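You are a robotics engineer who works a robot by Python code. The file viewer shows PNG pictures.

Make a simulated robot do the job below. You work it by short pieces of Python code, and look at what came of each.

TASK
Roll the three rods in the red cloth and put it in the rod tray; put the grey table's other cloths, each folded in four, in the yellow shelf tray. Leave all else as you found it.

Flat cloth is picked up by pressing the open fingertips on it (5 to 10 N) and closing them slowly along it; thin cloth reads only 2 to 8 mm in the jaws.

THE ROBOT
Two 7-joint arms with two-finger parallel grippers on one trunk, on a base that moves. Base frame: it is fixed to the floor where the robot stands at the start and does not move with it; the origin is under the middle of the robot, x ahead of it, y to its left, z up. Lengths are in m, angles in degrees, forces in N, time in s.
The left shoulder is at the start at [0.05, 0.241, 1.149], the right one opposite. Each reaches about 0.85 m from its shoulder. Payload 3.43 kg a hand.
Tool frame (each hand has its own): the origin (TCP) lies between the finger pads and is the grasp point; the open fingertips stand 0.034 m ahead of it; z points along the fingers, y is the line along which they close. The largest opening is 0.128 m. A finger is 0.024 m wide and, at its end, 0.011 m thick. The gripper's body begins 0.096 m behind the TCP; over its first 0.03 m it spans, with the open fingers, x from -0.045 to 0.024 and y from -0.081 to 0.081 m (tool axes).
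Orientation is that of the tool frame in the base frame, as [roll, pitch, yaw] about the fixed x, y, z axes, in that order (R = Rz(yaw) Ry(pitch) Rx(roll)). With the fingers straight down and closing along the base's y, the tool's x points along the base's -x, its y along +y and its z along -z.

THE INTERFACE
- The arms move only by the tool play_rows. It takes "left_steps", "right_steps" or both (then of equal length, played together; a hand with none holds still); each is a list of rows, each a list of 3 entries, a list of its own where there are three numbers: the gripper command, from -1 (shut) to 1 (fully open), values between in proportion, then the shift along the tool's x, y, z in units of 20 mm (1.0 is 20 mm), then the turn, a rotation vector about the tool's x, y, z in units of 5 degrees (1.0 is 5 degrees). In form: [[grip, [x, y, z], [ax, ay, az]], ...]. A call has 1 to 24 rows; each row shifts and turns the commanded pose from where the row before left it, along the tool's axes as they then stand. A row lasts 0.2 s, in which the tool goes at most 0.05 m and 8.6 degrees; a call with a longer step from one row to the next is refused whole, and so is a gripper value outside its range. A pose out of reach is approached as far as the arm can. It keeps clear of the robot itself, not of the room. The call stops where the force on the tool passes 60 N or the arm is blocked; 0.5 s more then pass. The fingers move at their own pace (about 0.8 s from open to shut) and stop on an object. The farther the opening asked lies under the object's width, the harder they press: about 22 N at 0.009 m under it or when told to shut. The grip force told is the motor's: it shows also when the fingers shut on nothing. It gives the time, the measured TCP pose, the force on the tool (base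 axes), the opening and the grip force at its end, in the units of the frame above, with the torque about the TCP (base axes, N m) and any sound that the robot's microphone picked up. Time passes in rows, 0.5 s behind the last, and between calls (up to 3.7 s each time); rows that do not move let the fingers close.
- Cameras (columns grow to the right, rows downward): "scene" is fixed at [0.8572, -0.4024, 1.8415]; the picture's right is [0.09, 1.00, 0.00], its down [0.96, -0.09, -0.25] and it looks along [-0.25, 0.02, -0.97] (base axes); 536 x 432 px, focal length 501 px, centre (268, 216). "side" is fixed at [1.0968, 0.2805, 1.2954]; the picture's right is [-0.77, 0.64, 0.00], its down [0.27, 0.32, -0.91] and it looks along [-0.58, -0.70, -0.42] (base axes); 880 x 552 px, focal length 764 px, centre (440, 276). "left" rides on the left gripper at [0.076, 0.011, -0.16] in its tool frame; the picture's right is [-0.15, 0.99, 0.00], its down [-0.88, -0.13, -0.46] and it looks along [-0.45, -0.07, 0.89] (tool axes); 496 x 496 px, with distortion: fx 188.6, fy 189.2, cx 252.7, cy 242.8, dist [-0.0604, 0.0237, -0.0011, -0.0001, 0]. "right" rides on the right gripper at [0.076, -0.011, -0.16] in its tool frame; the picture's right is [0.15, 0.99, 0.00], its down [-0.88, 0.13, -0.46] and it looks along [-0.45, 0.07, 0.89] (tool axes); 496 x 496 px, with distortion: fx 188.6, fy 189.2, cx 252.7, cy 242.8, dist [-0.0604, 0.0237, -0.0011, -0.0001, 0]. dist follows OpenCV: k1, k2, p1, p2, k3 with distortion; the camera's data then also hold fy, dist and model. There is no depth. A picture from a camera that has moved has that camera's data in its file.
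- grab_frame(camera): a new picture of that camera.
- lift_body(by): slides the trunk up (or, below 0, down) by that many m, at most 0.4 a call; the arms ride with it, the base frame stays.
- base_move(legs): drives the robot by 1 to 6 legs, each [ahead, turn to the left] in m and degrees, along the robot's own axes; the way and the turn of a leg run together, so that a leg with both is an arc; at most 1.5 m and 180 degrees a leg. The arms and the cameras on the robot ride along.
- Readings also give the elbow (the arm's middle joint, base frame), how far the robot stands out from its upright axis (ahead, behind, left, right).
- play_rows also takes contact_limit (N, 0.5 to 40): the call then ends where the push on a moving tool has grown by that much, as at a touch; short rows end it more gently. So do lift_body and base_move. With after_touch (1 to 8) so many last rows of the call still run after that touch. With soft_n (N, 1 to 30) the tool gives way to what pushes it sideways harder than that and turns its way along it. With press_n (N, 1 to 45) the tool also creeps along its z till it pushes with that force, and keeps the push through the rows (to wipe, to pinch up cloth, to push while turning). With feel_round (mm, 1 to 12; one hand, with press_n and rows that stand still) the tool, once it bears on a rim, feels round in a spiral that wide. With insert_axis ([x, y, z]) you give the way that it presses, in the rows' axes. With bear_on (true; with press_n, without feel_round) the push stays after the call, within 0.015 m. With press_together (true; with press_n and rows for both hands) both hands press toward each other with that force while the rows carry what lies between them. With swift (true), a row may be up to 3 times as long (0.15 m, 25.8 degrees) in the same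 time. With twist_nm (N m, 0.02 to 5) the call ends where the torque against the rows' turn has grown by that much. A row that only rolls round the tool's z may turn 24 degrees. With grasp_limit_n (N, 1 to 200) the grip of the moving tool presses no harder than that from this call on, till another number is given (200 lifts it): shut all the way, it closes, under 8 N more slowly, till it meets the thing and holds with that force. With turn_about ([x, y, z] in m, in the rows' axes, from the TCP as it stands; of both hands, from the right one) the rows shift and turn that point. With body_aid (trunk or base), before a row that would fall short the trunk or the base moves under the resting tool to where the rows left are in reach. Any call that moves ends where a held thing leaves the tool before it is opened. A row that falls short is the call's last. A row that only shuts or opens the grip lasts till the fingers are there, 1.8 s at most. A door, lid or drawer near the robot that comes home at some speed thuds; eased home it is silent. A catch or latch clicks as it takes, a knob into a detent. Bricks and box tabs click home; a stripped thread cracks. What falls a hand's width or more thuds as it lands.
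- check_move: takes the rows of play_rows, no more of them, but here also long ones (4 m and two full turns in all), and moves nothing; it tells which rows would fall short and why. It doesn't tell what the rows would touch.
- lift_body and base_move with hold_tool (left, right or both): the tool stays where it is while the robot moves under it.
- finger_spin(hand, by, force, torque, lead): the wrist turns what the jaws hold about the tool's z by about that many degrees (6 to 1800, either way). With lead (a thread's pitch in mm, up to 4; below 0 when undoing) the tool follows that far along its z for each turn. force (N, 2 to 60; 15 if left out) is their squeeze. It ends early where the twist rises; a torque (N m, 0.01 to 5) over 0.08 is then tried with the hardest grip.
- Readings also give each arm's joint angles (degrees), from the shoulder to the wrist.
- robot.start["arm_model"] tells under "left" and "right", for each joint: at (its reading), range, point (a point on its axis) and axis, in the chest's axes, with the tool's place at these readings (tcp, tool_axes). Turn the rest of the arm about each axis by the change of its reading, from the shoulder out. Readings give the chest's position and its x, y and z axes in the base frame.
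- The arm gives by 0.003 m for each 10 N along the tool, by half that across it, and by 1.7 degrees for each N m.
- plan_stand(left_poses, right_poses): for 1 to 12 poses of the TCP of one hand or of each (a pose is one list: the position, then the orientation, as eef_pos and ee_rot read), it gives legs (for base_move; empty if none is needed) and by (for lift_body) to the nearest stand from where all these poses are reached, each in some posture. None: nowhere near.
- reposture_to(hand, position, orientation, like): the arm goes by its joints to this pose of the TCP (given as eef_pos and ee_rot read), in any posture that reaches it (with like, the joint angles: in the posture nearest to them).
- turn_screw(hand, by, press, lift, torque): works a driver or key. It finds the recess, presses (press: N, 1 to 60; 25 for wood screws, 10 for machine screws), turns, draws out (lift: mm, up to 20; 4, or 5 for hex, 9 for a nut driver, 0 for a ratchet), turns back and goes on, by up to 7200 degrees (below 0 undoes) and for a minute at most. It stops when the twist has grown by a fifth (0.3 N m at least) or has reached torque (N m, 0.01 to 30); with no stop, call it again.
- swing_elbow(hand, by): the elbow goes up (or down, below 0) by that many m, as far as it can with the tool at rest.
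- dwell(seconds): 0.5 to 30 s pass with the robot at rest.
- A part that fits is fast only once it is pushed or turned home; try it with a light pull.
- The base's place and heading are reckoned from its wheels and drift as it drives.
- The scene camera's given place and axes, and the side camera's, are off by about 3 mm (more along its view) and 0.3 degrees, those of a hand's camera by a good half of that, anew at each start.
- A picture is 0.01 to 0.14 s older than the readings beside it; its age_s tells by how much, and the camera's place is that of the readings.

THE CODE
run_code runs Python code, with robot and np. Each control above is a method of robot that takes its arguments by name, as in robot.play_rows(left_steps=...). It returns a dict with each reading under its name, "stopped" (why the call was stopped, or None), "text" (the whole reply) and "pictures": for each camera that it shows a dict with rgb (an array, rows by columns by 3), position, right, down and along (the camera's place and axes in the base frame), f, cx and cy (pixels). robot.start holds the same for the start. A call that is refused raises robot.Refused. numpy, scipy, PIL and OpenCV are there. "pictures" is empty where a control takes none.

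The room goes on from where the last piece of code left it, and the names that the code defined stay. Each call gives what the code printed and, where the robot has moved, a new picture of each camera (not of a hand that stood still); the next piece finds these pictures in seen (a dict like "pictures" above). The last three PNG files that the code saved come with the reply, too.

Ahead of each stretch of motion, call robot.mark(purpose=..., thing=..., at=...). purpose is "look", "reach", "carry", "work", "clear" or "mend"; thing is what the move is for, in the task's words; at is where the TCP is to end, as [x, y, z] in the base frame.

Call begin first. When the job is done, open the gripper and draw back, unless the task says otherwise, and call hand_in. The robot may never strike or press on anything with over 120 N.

Request:
begin()

```text
The code runs in /workdir/runs/start0.
t: 0.0
left_eef_pos: [0.4402, -0.0137, 1.0632]
left_ee_rot: [-180.0, 0.0, -180.0]
left_wrist_force: [0.0, 0.0, 0.0]
left_ft_torque: [0.0, 0.0, 0.0]
left_finger_gap: 0.128
left_grip_force: 0.1
left_joint angles: [108.6, 8.3, -86.8, 81.1, -72.5, 98.4, -105.4]
left_elbow: [0.343, 0.266, 1.249]
right_eef_pos: [0.3514, -0.5035, 1.0344]
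right_ee_rot: [180.0, 0.0, -180.0]
right_wrist_force: [0.0, 0.0, 0.0]
right_ft_torque: [0.0, 0.0, 0.0]
right_finger_gap: 0.128
right_grip_force: 0.0
right_joint angles: [155.1, 88.0, -134.3, 101.4, 96.1, -109.9, 13.6]
right_elbow: [0.073, -0.55, 1.166]
trunk travel left (down, up): [-0.321, 0.08]
robot x, y, heading: [0.0003, -0.0006, -0.3]
stands out: [0.48, 0.28, 0.32, 0.6]
chest position: [0.0, 0.0, 1.1494]
chest axes: [[1.0, 0.0, 0.0], [0.0, 1.0, 0.0], [0.0, 0.0, 1.0]]
at 0 s; pictures: scene, right, left, side
```

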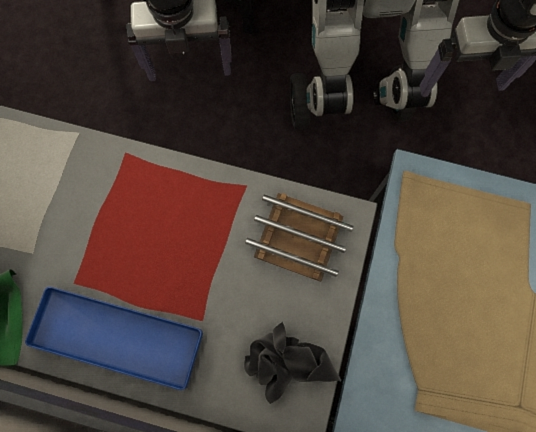

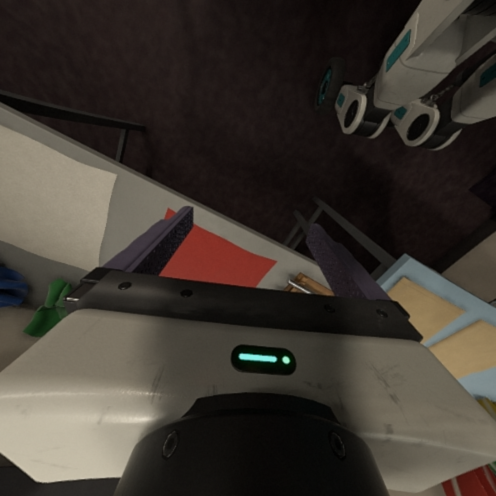

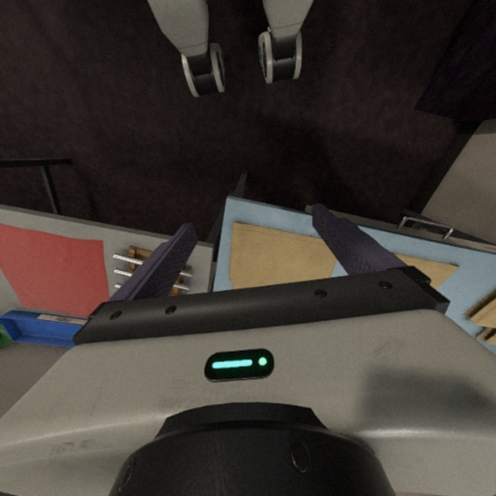

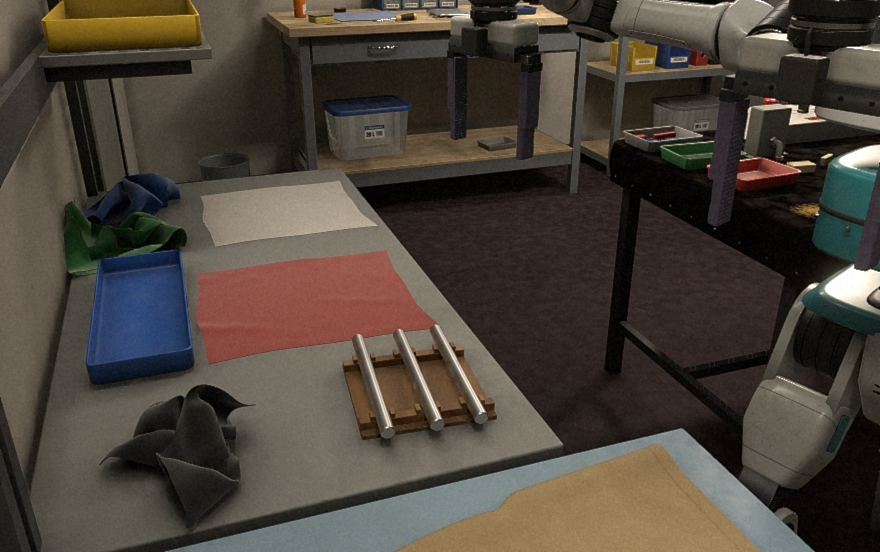

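```python
import cv2, json
from PIL import Image
print(robot.start.keys())
P=robot.start['pictures']
for k,v in P.items():
    print(k,{a:(b if a!='rgb' else b.shape) for a,b in v.items()})
print(robot.start['arm_model'])
def save(name,img,s=1,crop=None):
    if crop is not None:
        x0,y0,x1,y1=crop; img=img[y0:y1,x0:x1]
    im=Image.fromarray(np.ascontiguousarray(img).astype(np.uint8))
    if s!=1: im=im.resize((int(im.width*s),int(im.height*s)),Image.LANCZOS)
    im.save(name)
save('a.png',P['scene']['rgb'],2.5)
save('b.png',P['side']['rgb'],2)
save('c.png',P['right']['rgb'],2.5)
print([m for m in dir(robot) if not m.startswith('_')])
```

```text
dict_keys(['stopped', 'text', 't', 'left_eef_pos', 'left_ee_rot', 'left_wrist_force', 'left_ft_torque', 'left_finger_gap', 'left_grip_force', 'left_joint angles', 'left_elbow', 'right_eef_pos', 'right_ee_rot', 'right_wrist_force', 'right_ft_torque', 'right_finger_gap', 'right_grip_force', 'right_joint angles', 'right_elbow', 'trunk travel left (down, up)', 'robot x, y, heading', 'stands out', 'chest position', 'chest axes', 'pictures', 'arm_model'])
scene {'position': array([ 0.8572, -0.4024,  1.8415]), 'right': array([0.0893, 0.996 , 0.    ]), 'down': array([ 0.965 , -0.0865, -0.2476]), 'along': array([-0.2466,  0.0221, -0.9689]), 'f': 500.8, 'cx': 268.0, 'cy': 216.0, 'age_s': 0.048, 'rgb': (432, 536, 3)}
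right {'position': array([ 0.2756, -0.5156,  1.1937]), 'right': array([-0.1457,  0.9893, -0.0011]), 'down': array([0.8807, 0.1303, 0.4554]), 'along': array([ 0.4508,  0.0653, -0.8903]), 'f': 188.6, 'cx': 252.7, 'cy': 242.8, 'fy': 189.2, 'dist': array([-0.0604,  0.0237, -0.0011, -0.0001,  0.    ]), 'model': 'radial', 'age_s': 0.031, 'rgb': (496, 496, 3)}
left {'position': array([ 0.3637, -0.0018,  1.2227]), 'right': array([ 0.1461,  0.9892, -0.0018]), 'down': array([ 0.8811, -0.1293,  0.4548]), 'along': array([ 0.4497, -0.0681, -0.8906]), 'f': 188.6, 'cx': 252.7, 'cy': 242.8, 'fy': 189.2, 'dist': array([-0.0604,  0.0237, -0.0011, -0.0001,  0.    ]), 'model': 'radial', 'age_s': 0.015, 'rgb': (496, 496, 3)}
side {'position': array([1.0968, 0.2805, 1.2954]), 'right': array([-0.7664,  0.6423,  0.    ]), 'down': array([ 0.2698,  0.3219, -0.9075]), 'along': array([-0.5829, -0.6955, -0.42  ]), 'f': 763.6, 'cx': 440.0, 'cy': 276.0, 'age_s': 0.027, 'rgb': (552, 880, 3)}
{'left': {'at': [108.63, 8.35, -86.84, 81.07, -72.49, 98.42, -105.43], 'range': [[-66.0, 170.0], [-23.0, 147.0], [-147.0, 147.0], [2.0, 144.0], [-164.0, 164.0], [-115.0, 115.0], [-172.0, 172.0]], 'point': [[0.05, 0.1768, 0.0], [0.05, 0.2412, 0.0], [0.1372, 0.2547, 0.0294], [0.343, 0.2664, 0.0999], [0.3865, 0.1808, 0.1199], [0.4404, -0.0137, 0.1498], [0.4403, -0.0137, 0.0948]], 'axis': [[0.0, -1.0, 0.0], [-0.3194, 0.0, 0.9476], [-0.9376, -0.1452, -0.316], [0.3265, -0.0545, -0.9436], [-0.2639, 0.9534, -0.1464], [0.9638, 0.2666, -0.0007], [0.0007, 0.0002, 1.0]], 'slides': [False, False, False, False, False, False, False], 'tcp': [0.4402, -0.0137, -0.0862], 'tool_axes': [[-1.0, -0.0007, 0.0007], [-0.0007, 1.0, -0.0002], [-0.0007, -0.0002, -1.0]]}, 'right': {'at': [155.06, 88.03, -134.3, 101.38, 96.15, -109.9, 13.62], 'range':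 [[-66.0, 170.0], [-23.0, 147.0], [-147.0, 147.0], [2.0, 144.0], [-164.0, 164.0], [-115.0, 115.0], [-172.0, 172.0]], 'point': [[0.05, -0.1767, 0.0], [0.05, -0.2411, 0.0], [0.0514, -0.3341, 0.0029], [0.0732, -0.5505, 0.0168], [0.1649, -0.5487, 0.0515], [0.3513, -0.5036, 0.121], [0.3513, -0.5036, 0.066]], 'axis': [[0.0, -1.0, 0.0], [0.9067, 0.0, -0.4217], [0.0145, -0.9994, 0.0312], [-0.3545, 0.0241, 0.9347], [0.9137, 0.2213, 0.3408], [0.2355, -0.9719, -0.0003], [0.0005, 0.0004, -1.0]], 'slides': [False, False, False, False, False, False, False], 'tcp': [0.3514, -0.5035, -0.115], 'tool_axes': [[-1.0, 0.0001, -0.0005], [0.0001, 1.0, 0.0004], [0.0005, 0.0004, -1.0]]}}
['Refused', 'start']
at 0 s; pictures: a.png, b.png, c.png
```

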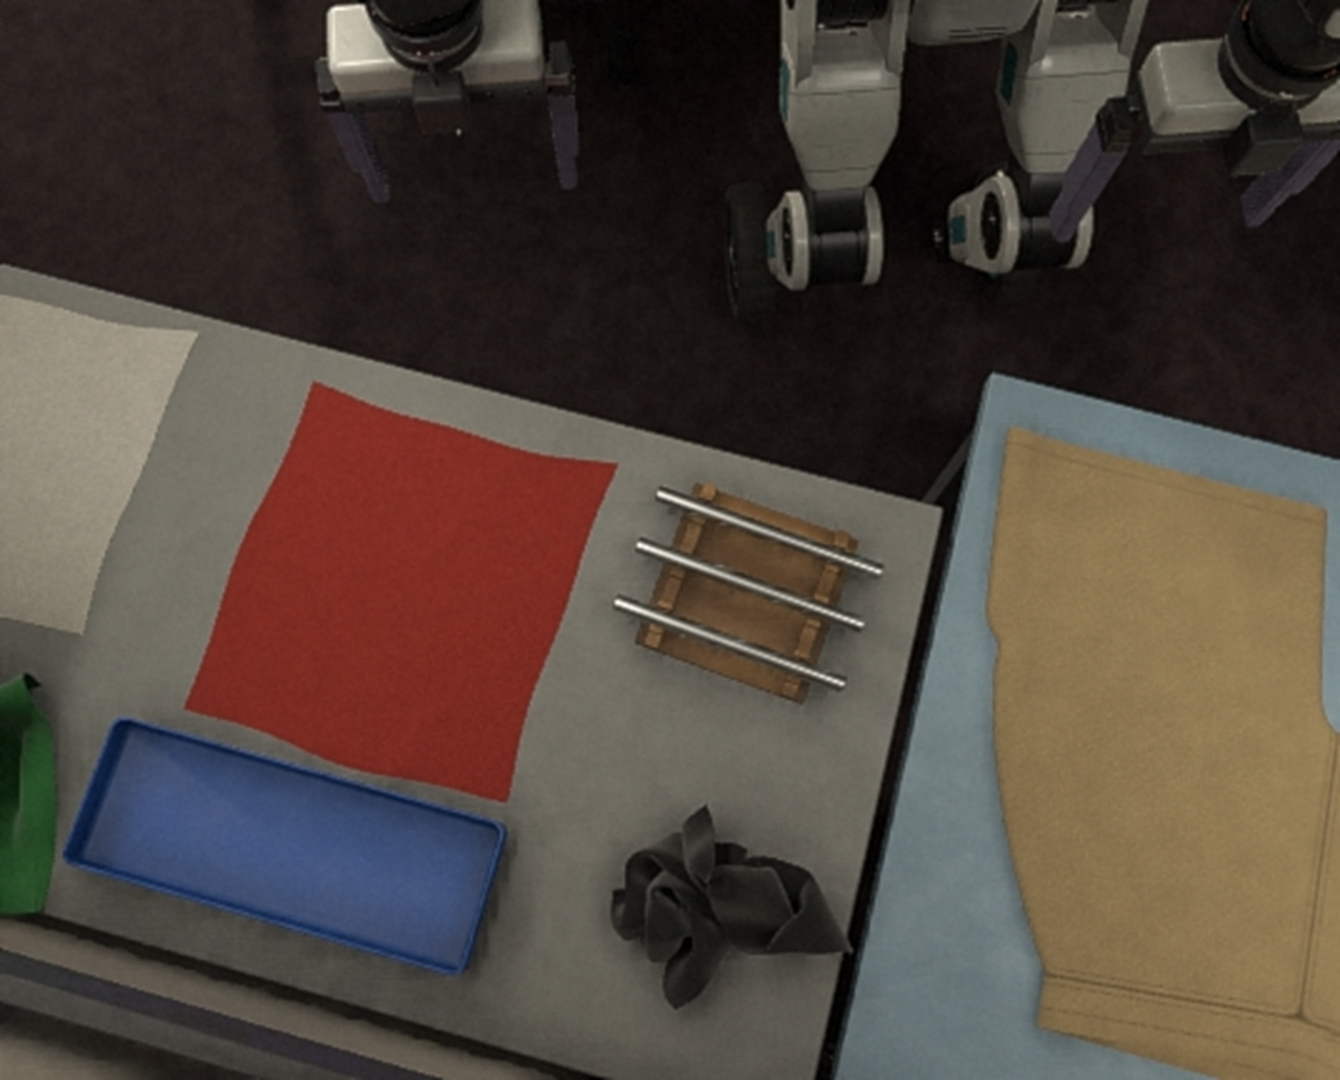

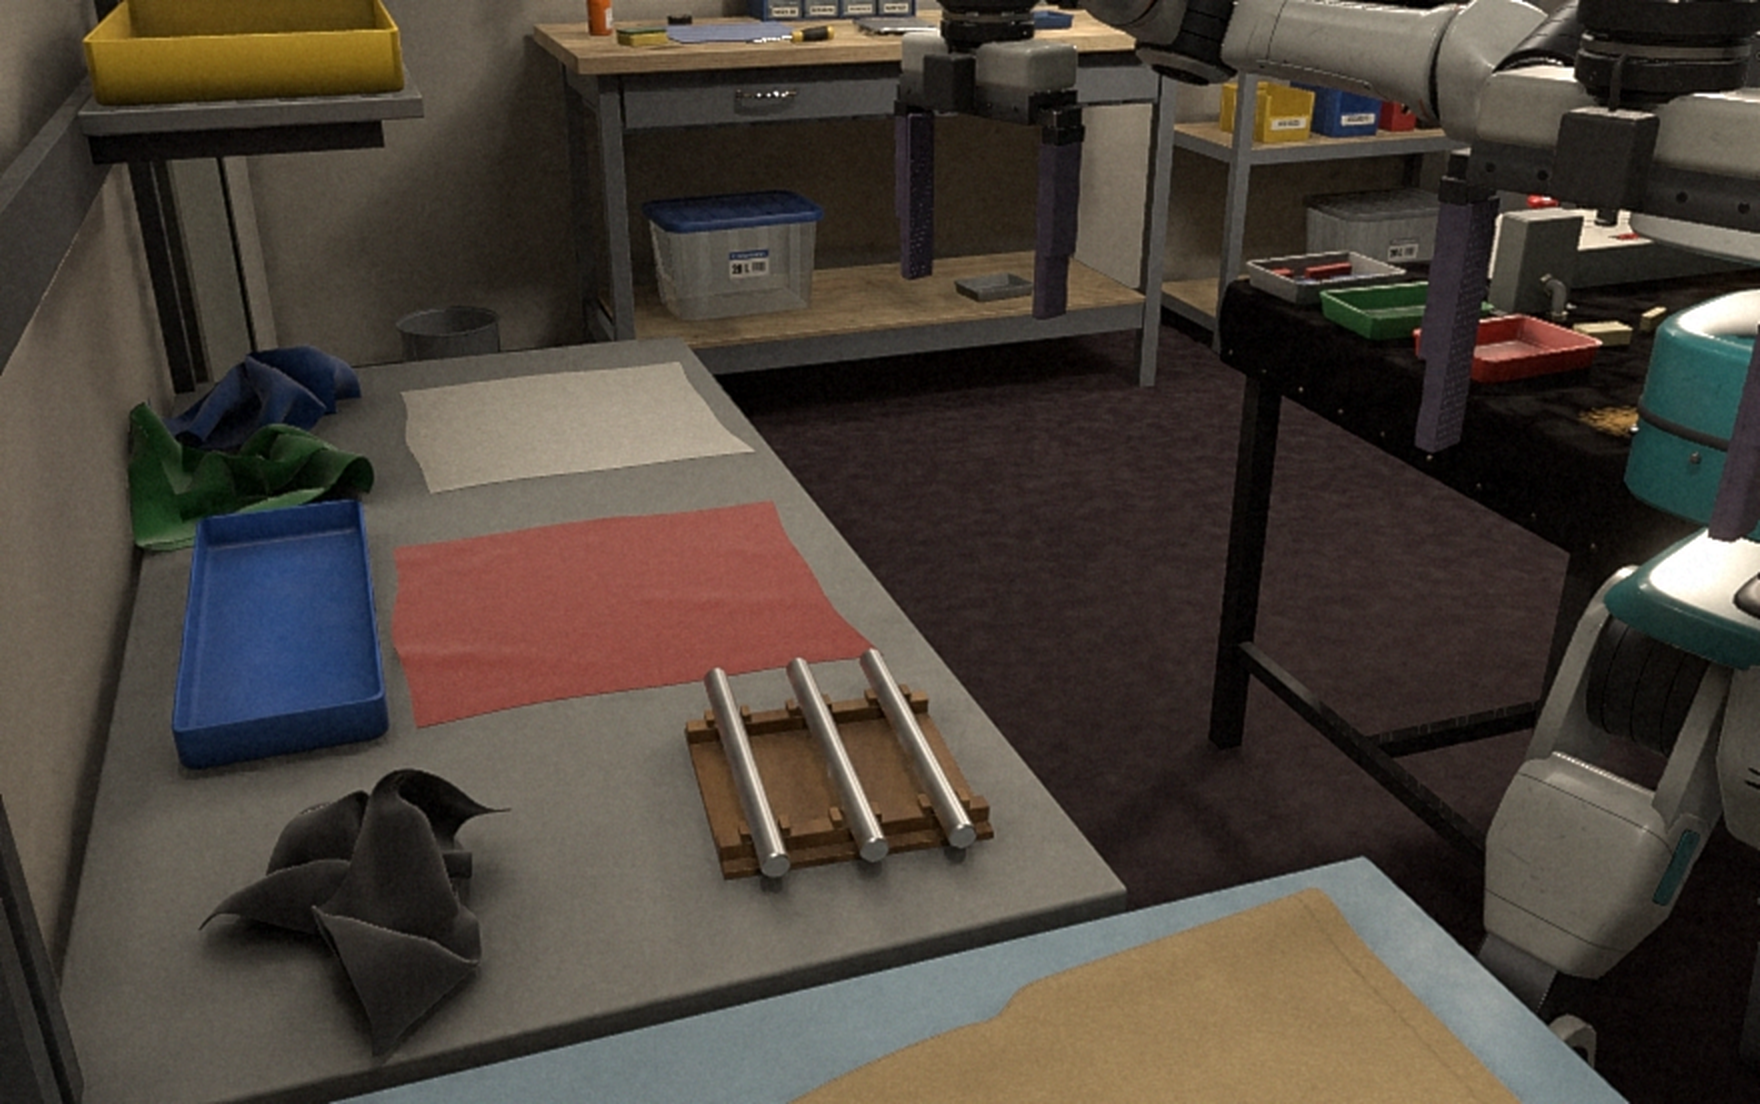

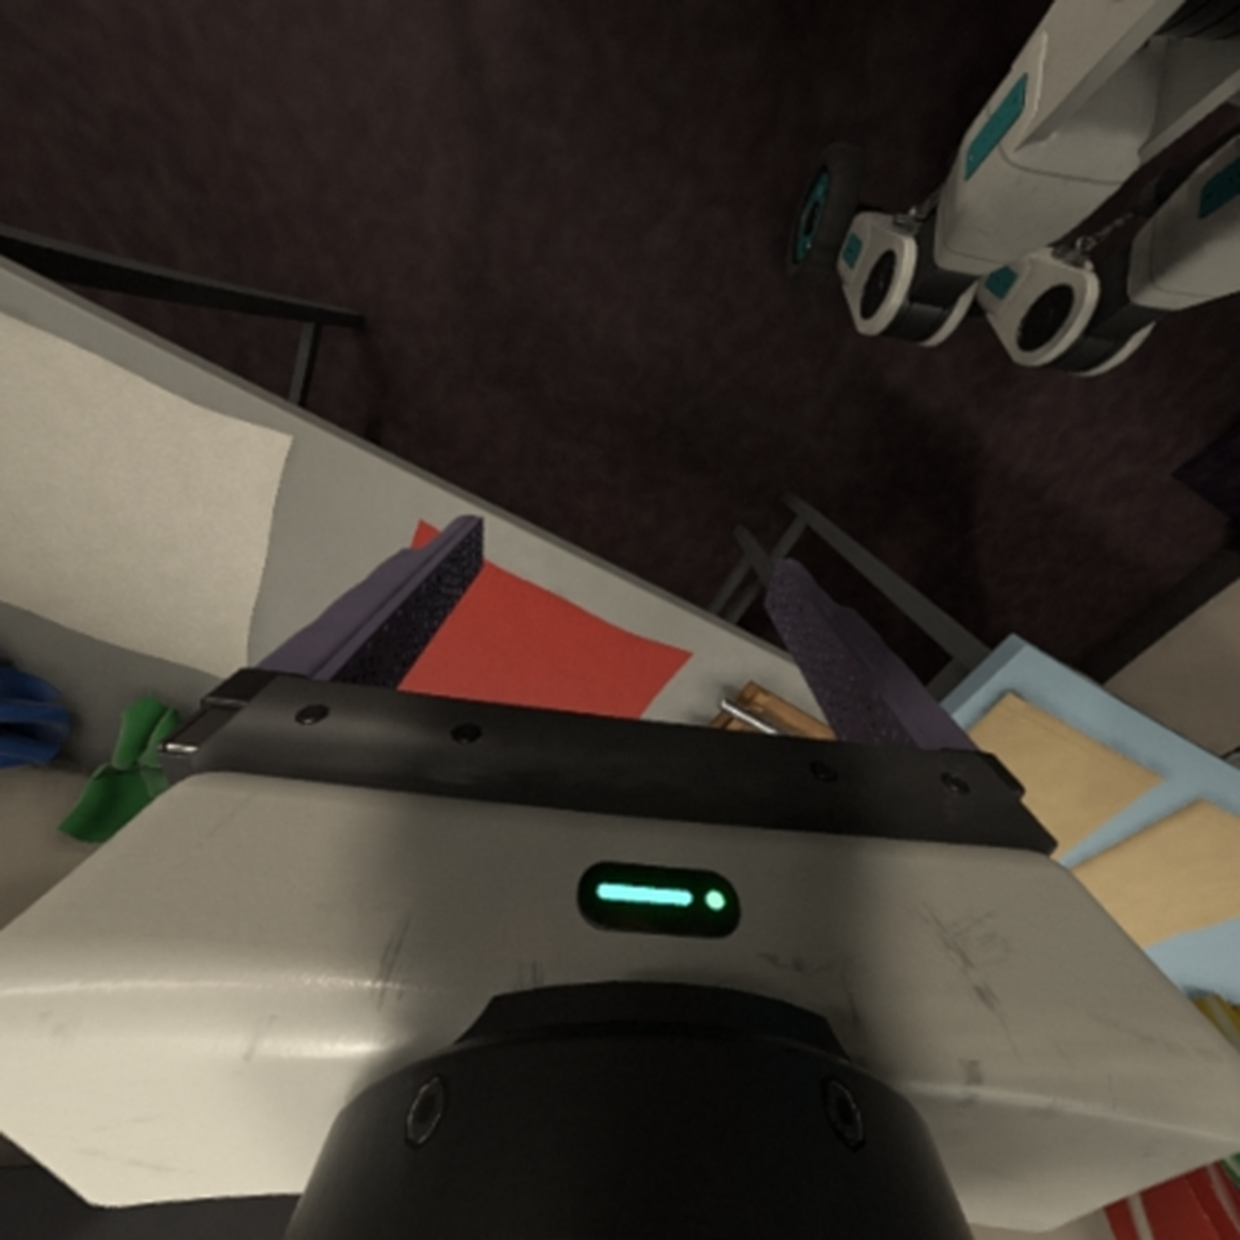

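```python
from scipy.spatial.transform import Rotation as Rot
def ray(c,u,v):
    if 'dist' in c:
        K=np.array([[c['f'],0,c['cx']],[0,c['fy'],c['cy']],[0,0,1.]])
        x,y=cv2.undistortPointsIter(np.array([[[u,v]]],float),K,np.array(c['dist']),None,None,(3,100,1e-9))[0,0]
    else:
        x=(u-c['cx'])/c['f']; y=(v-c['cy'])/c['f']
    d=np.array(c['along'])+x*np.array(c['right'])+y*np.array(c['down'])
    return np.array(c['position']),d/np.linalg.norm(d)
def onz(c,u,v,z):
    o,d=ray(c,u,v); return o+d*(z-o[2])/d[2]
def tri(*obs):
    A=np.zeros((3,3));b=np.zeros(3);rs=[]
    for c,u,v in obs:
        o,d=ray(c,u,v);M=np.eye(3)-np.outer(d,d);A+=M;b+=M@o;rs.append((o,M))
    p=np.linalg.solve(A,b)
    return p,max(np.linalg.norm(M@(p-o)) for o,M in rs)
def proj(c,p):
    p=np.atleast_2d(p)-np.array(c['position'])
    z=p@np.array(c['along']);x=p@np.array(c['right'])/z;y=p@np.array(c['down'])/z
    if 'dist' in c:
        k1,k2,p1,p2,k3=c['dist'];r2=x*x+y*y;f=1+k1*r2+k2*r2*r2
        x,y=x*f+2*p1*x*y+p2*(r2+2*x*x),y*f+p1*(r2+2*y*y)+2*p2*x*y
        return np.c_[c['cx']+c['f']*x,c['cy']+c['fy']*y]
    return np.c_[c['cx']+c['f']*x,c['cy']+c['f']*y]
np.set_printoptions(precision=4,suppress=True,linewidth=160)
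S,D,R_,L_=P['scene'],P['side'],P['right'],P['left']
pts={'red near right':((315,381),(775,502)),'red near left':((618,464),(876,651)),'red far left':((507,801),(418,727)),'red far right':((186,709),(396,548)),
'white near left':((199,332),(754,451)),'white far left':((82,634),(431,492)),'table near left':((941,508),(1126,889)),'blue table':((992,374),(1364,857)),
'rod1 L':((881,569),(962,835)),'rod2 L':((862,624),(874,849)),'rod3 L':((844,684),(775,864)),
'rod1 R':((657,493),(870,657)),'rod2 R':((637,544),(797,666)),'rod3 R':((615,603),(714,676)),
'tray nl':((505,825),(383,697)),'tray fl':((461,973),(175,733)),'tray nr':((119,718),(360,502)),'tray fr':((65,858),(199,518)),'black tip':((706,805),(510,810)),'black tip2':((676,1008),(200,930)),'black tip3':((851,950),(380,1060))}
for k,(a,b) in pts.items():
    print(k,*tri((S,a[0]/2.5,a[1]/2.5),(D,b[0]/2,b[1]/2)))
```

```text
red near right [ 0.4133 -0.6783  0.7967] 0.004552206278126607
red near left [ 0.5187 -0.4166  0.802 ] 0.0021070959334739746
red far left [ 0.796  -0.5297  0.7983] 0.0030845054050230567
red far right [ 0.6961 -0.7904  0.7991] 0.004475205201257908
white near left [ 0.3592 -0.7812  0.7989] 0.003147907732125774
white far left [ 0.6255 -0.8782  0.7994] 0.003944174669297025
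table near left [ 0.5805 -0.1396  0.7964] 0.0036665950233353995
blue table [ 0.4611 -0.0758  0.7962] 0.0042027292158633095
rod1 L [ 0.6365 -0.2045  0.8215] 0.0020536333067231716
rod2 L [ 0.6804 -0.2257  0.8209] 0.003027350741293082
rod3 L [ 0.7286 -0.247   0.8222] 0.0030654225786551424
rod1 R [ 0.5524 -0.3846  0.8223] 0.003747769551842921
rod2 R [ 0.5954 -0.4053  0.8223] 0.003736955518739288
rod3 R [ 0.6439 -0.4276  0.823 ] 0.004036580490185988
tray nl [ 0.8156 -0.5286  0.8275] 0.0035766386467653193
tray fl [ 0.924  -0.5692  0.8261] 0.00281020886815353
tray nr [ 0.7026 -0.8345  0.8254] 0.004383887869308641
tray fr [ 0.811  -0.8736  0.8294] 0.0025228002108620634
black tip [ 0.8143 -0.3688  0.829 ] 0.0037413330165522373
black tip2 [ 0.9663 -0.407   0.8048] 0.002821673844122483
black tip3 [ 0.9351 -0.2651  0.8035] 0.00363515507628117
at 0 s; pictures: none, as the robot has not moved
```

```python
ZT=0.798
a=onz(S,941/2.5,508/2.5,ZT);b=onz(S,0,264/2.5,ZT);print(a,b)
print(onz(D,1126/2,889/2,ZT),onz(D,684/2,339/2,ZT), onz(D,180/2,397/2,ZT),onz(D,60/2,1010/2,ZT))
d=a-b;TH=np.arctan2(-d[0],d[1]);print(np.degrees(TH))
O=np.array([a[0],a[1],0]);U=np.array([np.cos(TH),np.sin(TH),0]);V=np.array([-np.sin(TH),np.cos(TH),0]);Z=np.array([0,0,1.])
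def T2B(u,v,z): return O+u*U+v*V+z*Z
def B2T(p): p=np.asarray(p)-O; return np.array([p@U,p@V,p[2]])
def rect(c,z=None,ur=(-0.1,0.65),vr=(-1.35,0.1),s=1000,grid=0.1):
    z=ZT if z is None else z
    us=np.arange(ur[1],ur[0],-1/s);vs=np.arange(vr[1],vr[0],-1/s)
    uu,vv=np.meshgrid(us,vs,indexing='ij')
    p=O+uu.reshape(-1,1)*U+vv.reshape(-1,1)*V+z*Z
    q=proj(c,p)
    zz=(p-np.array(c['position']))@np.array(c['along']); rr=np.linalg.norm(p-np.array(c['position']),axis=1)
    q[zz/rr<0.42]=-10
    q=(q.reshape(len(us),len(vs),2)-0.5).astype(np.float32)
    im=cv2.remap(c['rgb'],q[...,0],q[...,1],cv2.INTER_CUBIC)
    if grid:
        ov=im.copy()
        for u in np.arange(np.ceil(ur[0]/grid),np.floor(ur[1]/grid)+1)*grid:
            y=int(round((ur[1]-u)*s));cv2.line(ov,(0,y),(im.shape[1],y),(255,255,0),1)
        for v in np.arange(np.ceil(vr[0]/grid),np.floor(vr[1]/grid)+1)*grid:
            x=int(round((vr[1]-v)*s));cv2.line(ov,(x,0),(x,im.shape[0]),(255,255,0),1)
        im=cv2.addWeighted(im,0.75,ov,0.25,0)
        for u in np.arange(np.ceil(ur[0]/grid),np.floor(ur[1]/grid)+1)*grid:
            cv2.putText(im,'%.2f'%u,(2,int(round((ur[1]-u)*s))-2),0,0.4,(0,255,255),1)
        for v in np.arange(np.ceil(vr[0]/grid),np.floor(vr[1]/grid)+1)*grid:
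            cv2.putText(im,'%.2f'%v,(int(round((vr[1]-v)*s))+2,12),0,0.4,(0,255,255),1)
    return im
save('a.png',rect(S));save('b.png',rect(D));save('c.png',rect(R_))
for k,(a,b) in pts.items():
    print(k,B2T(tri((S,a[0]/2.5,a[1]/2.5),(D,b[0]/2,b[1]/2))[0]))
print('robot',B2T([0,0,0]))
```

```text
[ 0.5841 -0.1423  0.798 ] [ 0.2784 -0.9637  0.798 ]
[ 0.5781 -0.1373  0.798 ] [ 0.2117 -1.1143  0.798 ] [ 0.7039 -1.2707  0.798 ] [ 1.0318 -0.3978  0.798 ]
-20.411035092465195
red near right [ 0.0269 -0.5619  0.7967]
red near left [ 0.0344 -0.2799  0.802 ]
red far left [ 0.3337 -0.2892  0.7983]
red far right [ 0.331  -0.5684  0.7991]
white near left [ 0.012  -0.6772  0.7989]
white far left [ 0.2954 -0.6752  0.7994]
table near left [-0.0043  0.0013  0.7964]
blue table [-0.1385  0.0195  0.7962]
rod1 L [ 0.0708 -0.04    0.8215]
rod2 L [ 0.1193 -0.0446  0.8209]
rod3 L [ 0.1719 -0.0477  0.8222]
rod1 R [ 0.0548 -0.2381  0.8223]
rod2 R [ 0.1023 -0.2425  0.8223]
rod3 R [ 0.1556 -0.2465  0.823 ]
tray nl [ 0.3517 -0.2813  0.8275]
tray fl [ 0.4675 -0.2815  0.8261]
tray nr [ 0.3525 -0.6074  0.8254]
tray fr [ 0.4677 -0.6062  0.8294]
black tip [ 0.2948 -0.132   0.829 ]
black tip2 [ 0.4506 -0.1147  0.8048]
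black tip3 [0.3718 0.0074 0.8035]
robot [-0.5971 -0.0703  0.    ]
at 0 s; pictures: a.png, b.png, c.png
```

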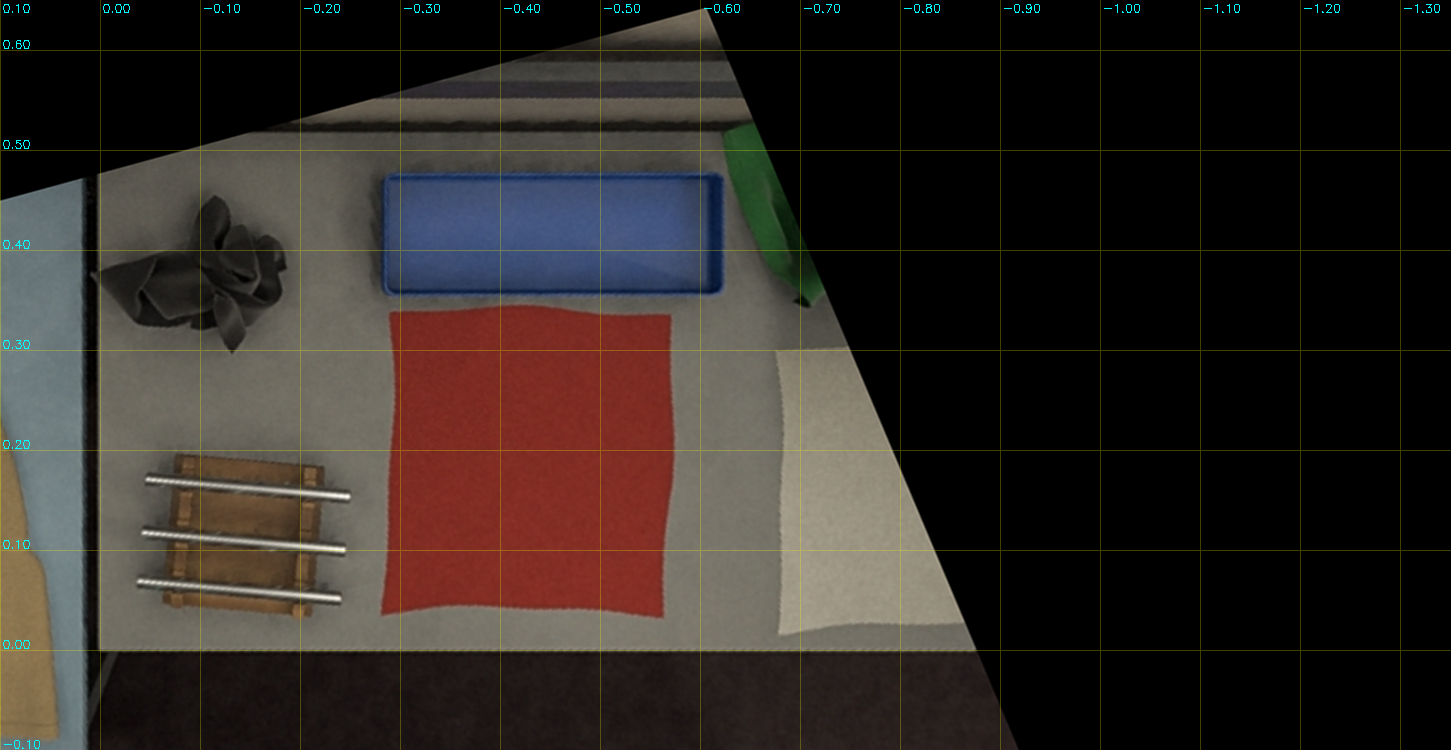

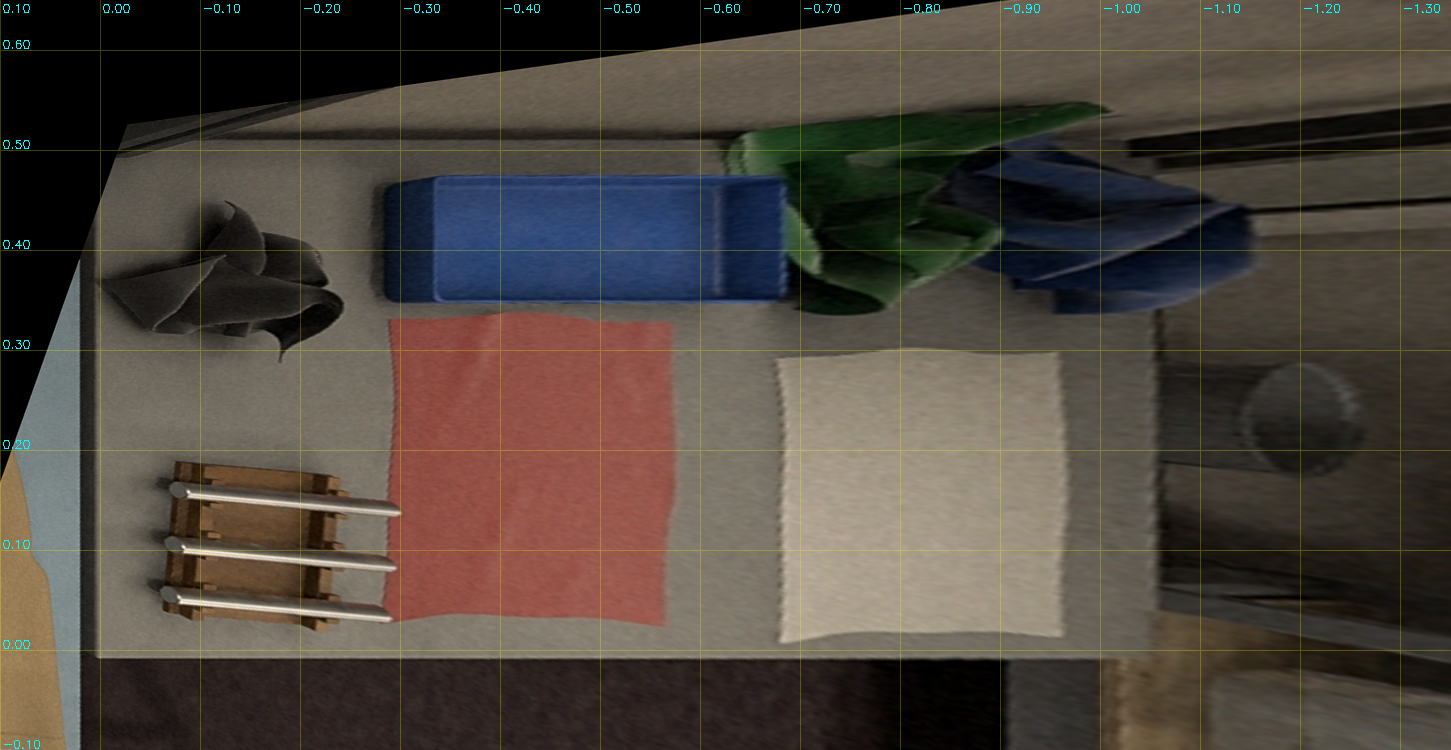

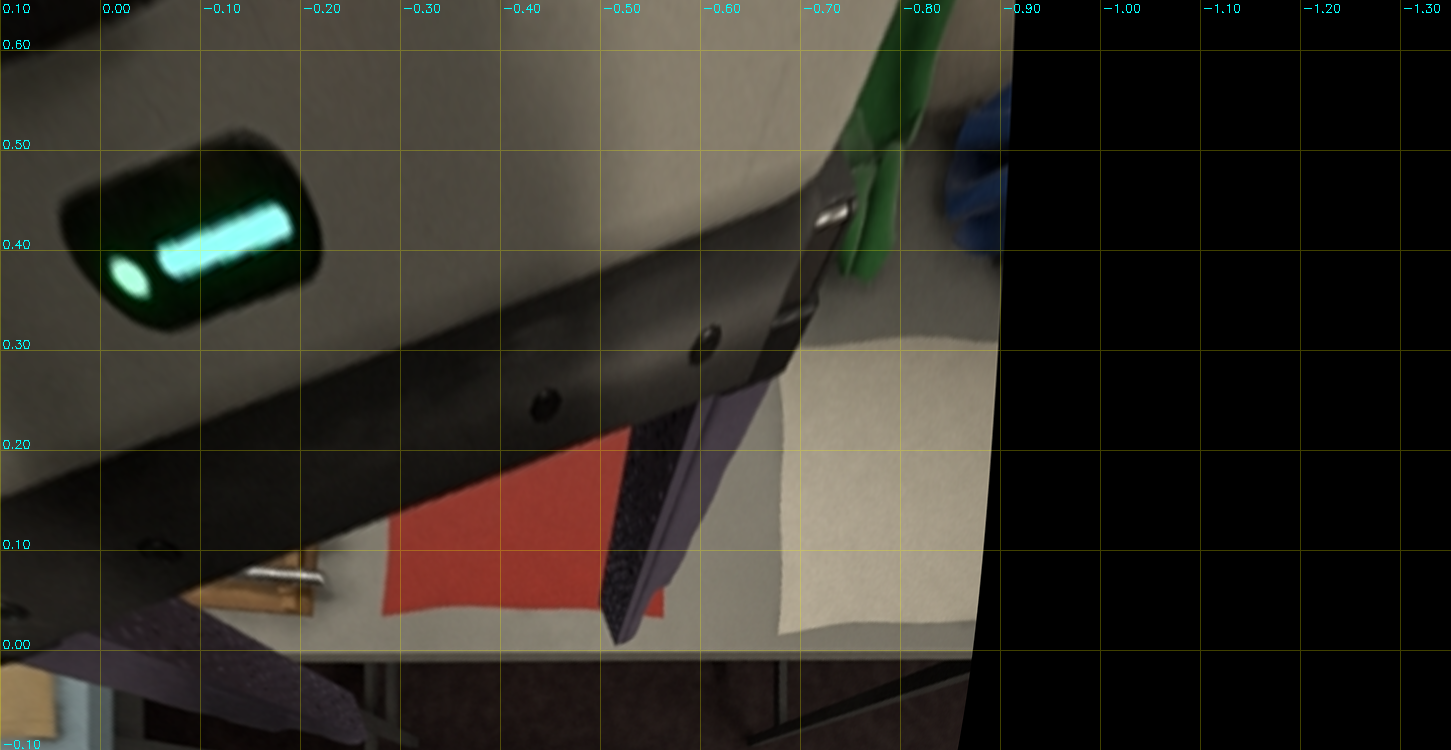

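```python
save('a.png',D['rgb'],5,(0,0,280,220))
save('b.png',D['rgb'],6,(40,150,260,300))
save('c.png',D['rgb'],6,(320,300,520,460))
def onu(c,px,py,u):
    o,d=ray(c,px,py);t=(u-(o-O)@U)/(d@U);return B2T(o+t*d)
def onv(c,px,py,v):
    o,d=ray(c,px,py);t=(v-(o-O)@V)/(d@V);return B2T(o+t*d)
print(B2T(D['position']),B2T(S['position']))
for v in (-0.6,-0.7,-0.75,-0.8,-0.85):
    print(v,[onv(D,x/2,y/2,v) for x,y in [(80,113),(423,96),(96,104),(403,90),(84,38),(400,28)]])
```

```text
[0.3331 0.5751 1.2954] [ 0.3467 -0.1485  1.8415]
-0.6 [array([ 0.4865, -0.6   ,  1.132 ]), array([ 0.2633, -0.6   ,  1.1323]), array([ 0.4757, -0.6   ,  1.1373]), array([ 0.2765, -0.6   ,  1.137 ]), array([ 0.4746, -0.6   ,  1.1796]), array([ 0.2732, -0.6   ,  1.1789])]
-0.7 [array([ 0.4996, -0.7   ,  1.1181]), array([ 0.2573, -0.7   ,  1.1184]), array([ 0.4878, -0.7   ,  1.1238]), array([ 0.2717, -0.7   ,  1.1236]), array([ 0.4867, -0.7   ,  1.1698]), array([ 0.2681, -0.7   ,  1.169 ])]
-0.75 [array([ 0.5061, -0.75  ,  1.1111]), array([ 0.2544, -0.75  ,  1.1114]), array([ 0.4939, -0.75  ,  1.1171]), array([ 0.2693, -0.75  ,  1.1168]), array([ 0.4927, -0.75  ,  1.1648]), array([ 0.2656, -0.75  ,  1.1641])]
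-0.8 [array([ 0.5127, -0.8   ,  1.1042]), array([ 0.2514, -0.8   ,  1.1045]), array([ 0.5   , -0.8   ,  1.1104]), array([ 0.2669, -0.8   ,  1.1101]), array([ 0.4987, -0.8   ,  1.1599]), array([ 0.263 , -0.8   ,  1.1591])]
-0.85 [array([ 0.5192, -0.85  ,  1.0972]), array([ 0.2484, -0.85  ,  1.0975]), array([ 0.506 , -0.85  ,  1.1037]), array([ 0.2644, -0.85  ,  1.1033]), array([ 0.5047, -0.85  ,  1.155 ]), array([ 0.2605, -0.85  ,  1.1542])]
at 0 s; pictures: a.png, b.png, c.png
```

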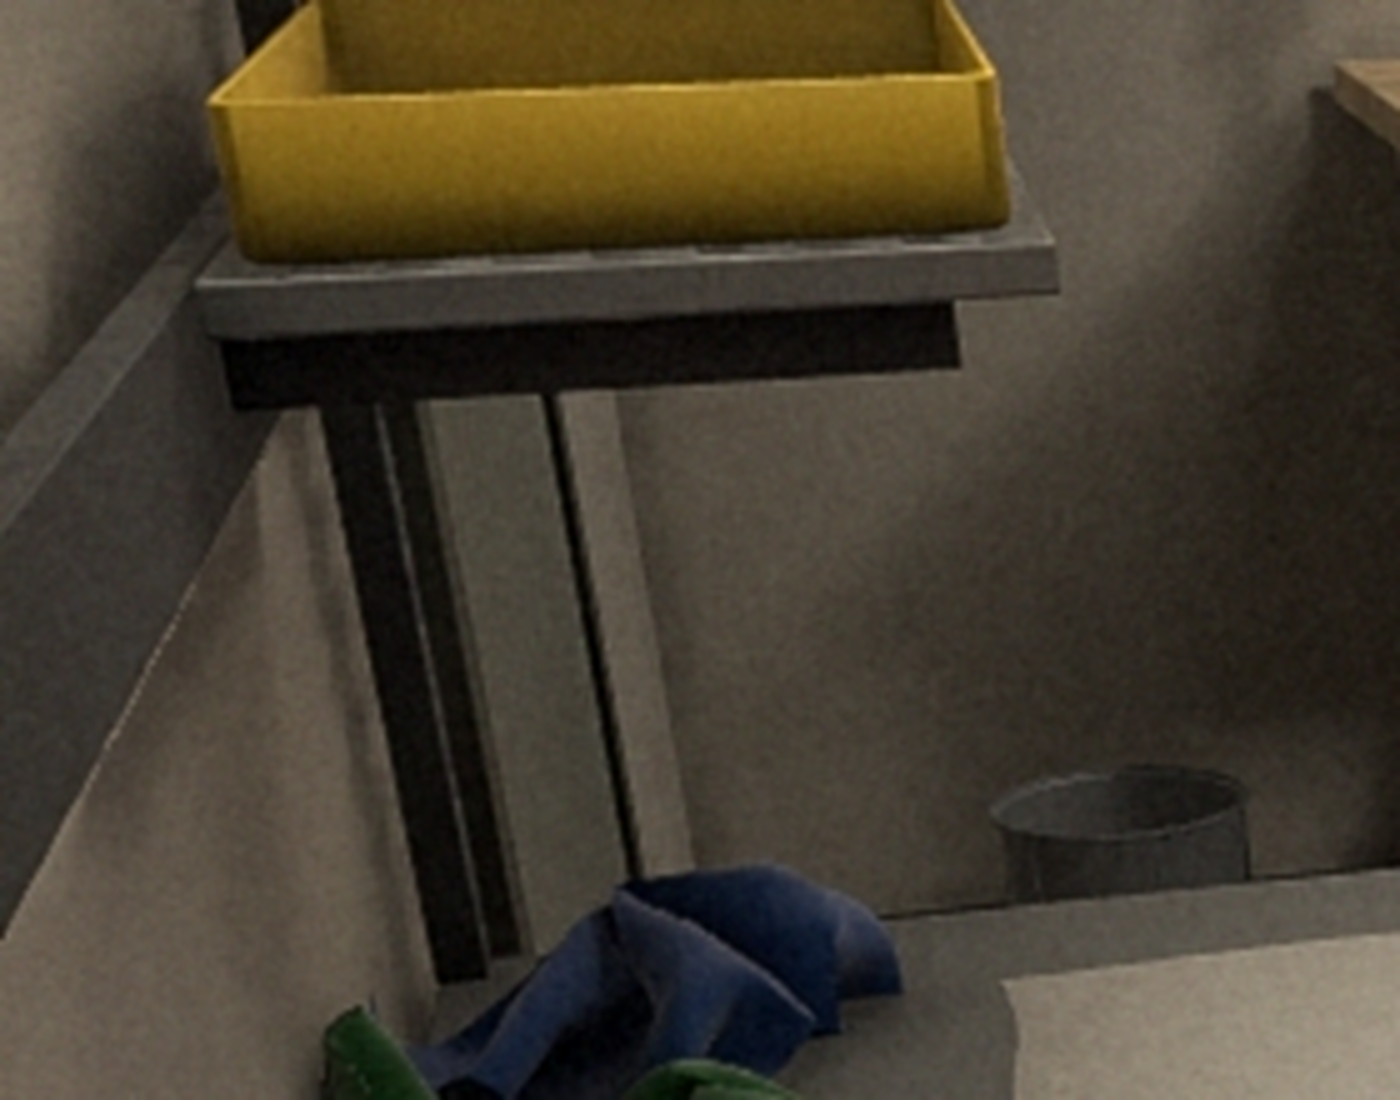

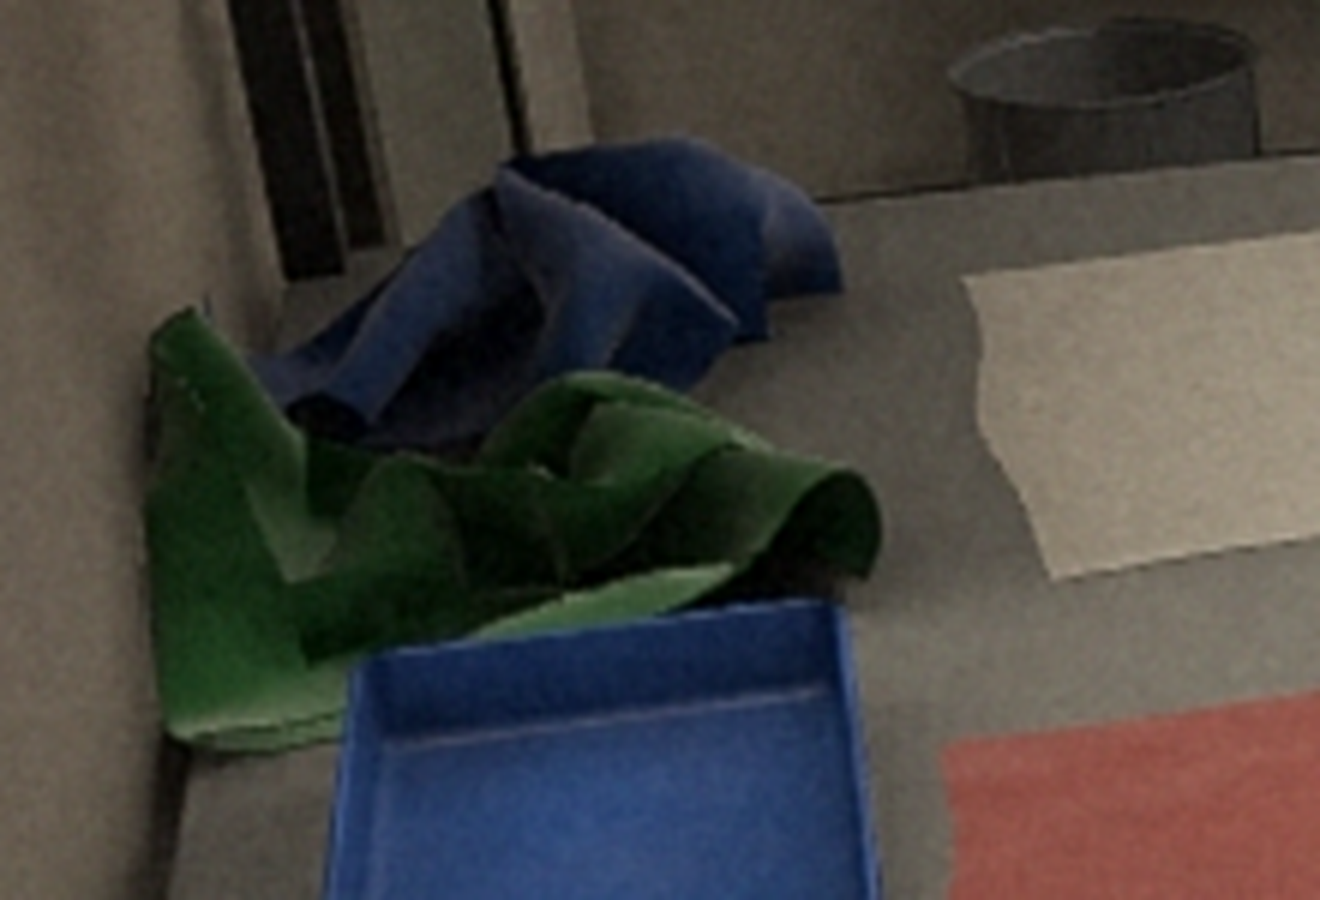

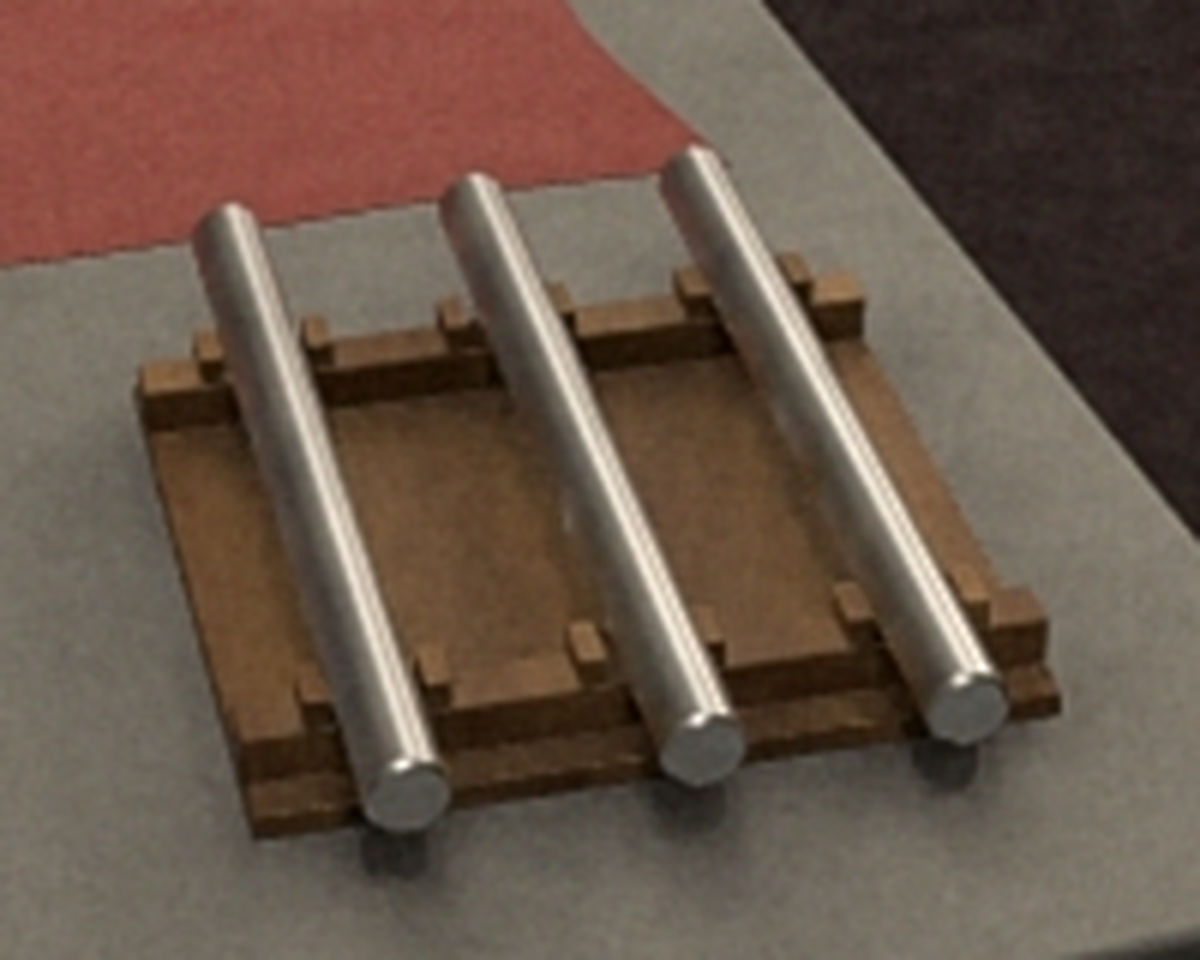

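```python
save('a.png',np.clip((L_['rgb']/255.)**0.55*255,0,255),2.5)
save('b.png',np.clip((D['rgb']/255.)**0.6*255,0,255),3,(480,100,880,552))
save('c.png',np.clip((R_['rgb']/255.)**0.55*255,0,255),2.5)
for n,(x,y) in dict(foot=(362,320),footj=(318,322),foot2=(790,498),foot2j=(803,515),foot3=(740,530)).items():
    print(n,B2T(onz(R_,x/2.5,y/2.5,0.02)))
print('wheel',onz(S,750/2.5,318/2.5,0.09),onz(S,830/2.5,290/2.5,0.15))
print(robot.plan_stand(left_poses=[list(T2B(0.11,-0.14,0.84))+[180,0,180+np.degrees(TH)],list(T2B(0.33,-0.3,0.84))+[180,0,180+np.degrees(TH)]],right_poses=[list(T2B(0.33,-0.56,0.84))+[180,0,180+np.degrees(TH)]]))
```

```text
foot [ 0.0374 -1.0239  0.02  ]
footj [ 0.0871 -1.1094  0.02  ]
foot2 [-0.0937  0.032   0.02  ]
foot2j [-0.0749  0.0882  0.02  ]
foot3 [ 0.0371 -0.0313  0.02  ]
wheel [ 0.0771 -0.211   0.09  ] [ 0.07   -0.0958  0.15  ]
{'stopped': None, 'text': 'legs: [[0.0, -56.3], [0.5408, 0.0], [0.0, 41.3]]\nby: 0.0', 'legs': [[0.0, -56.3], [0.5408, 0.0], [0.0, 41.3]], 'by': 0.0, 'pictures': {}}
at 0 s; pictures: scene, side, a.png, b.png, c.png
```

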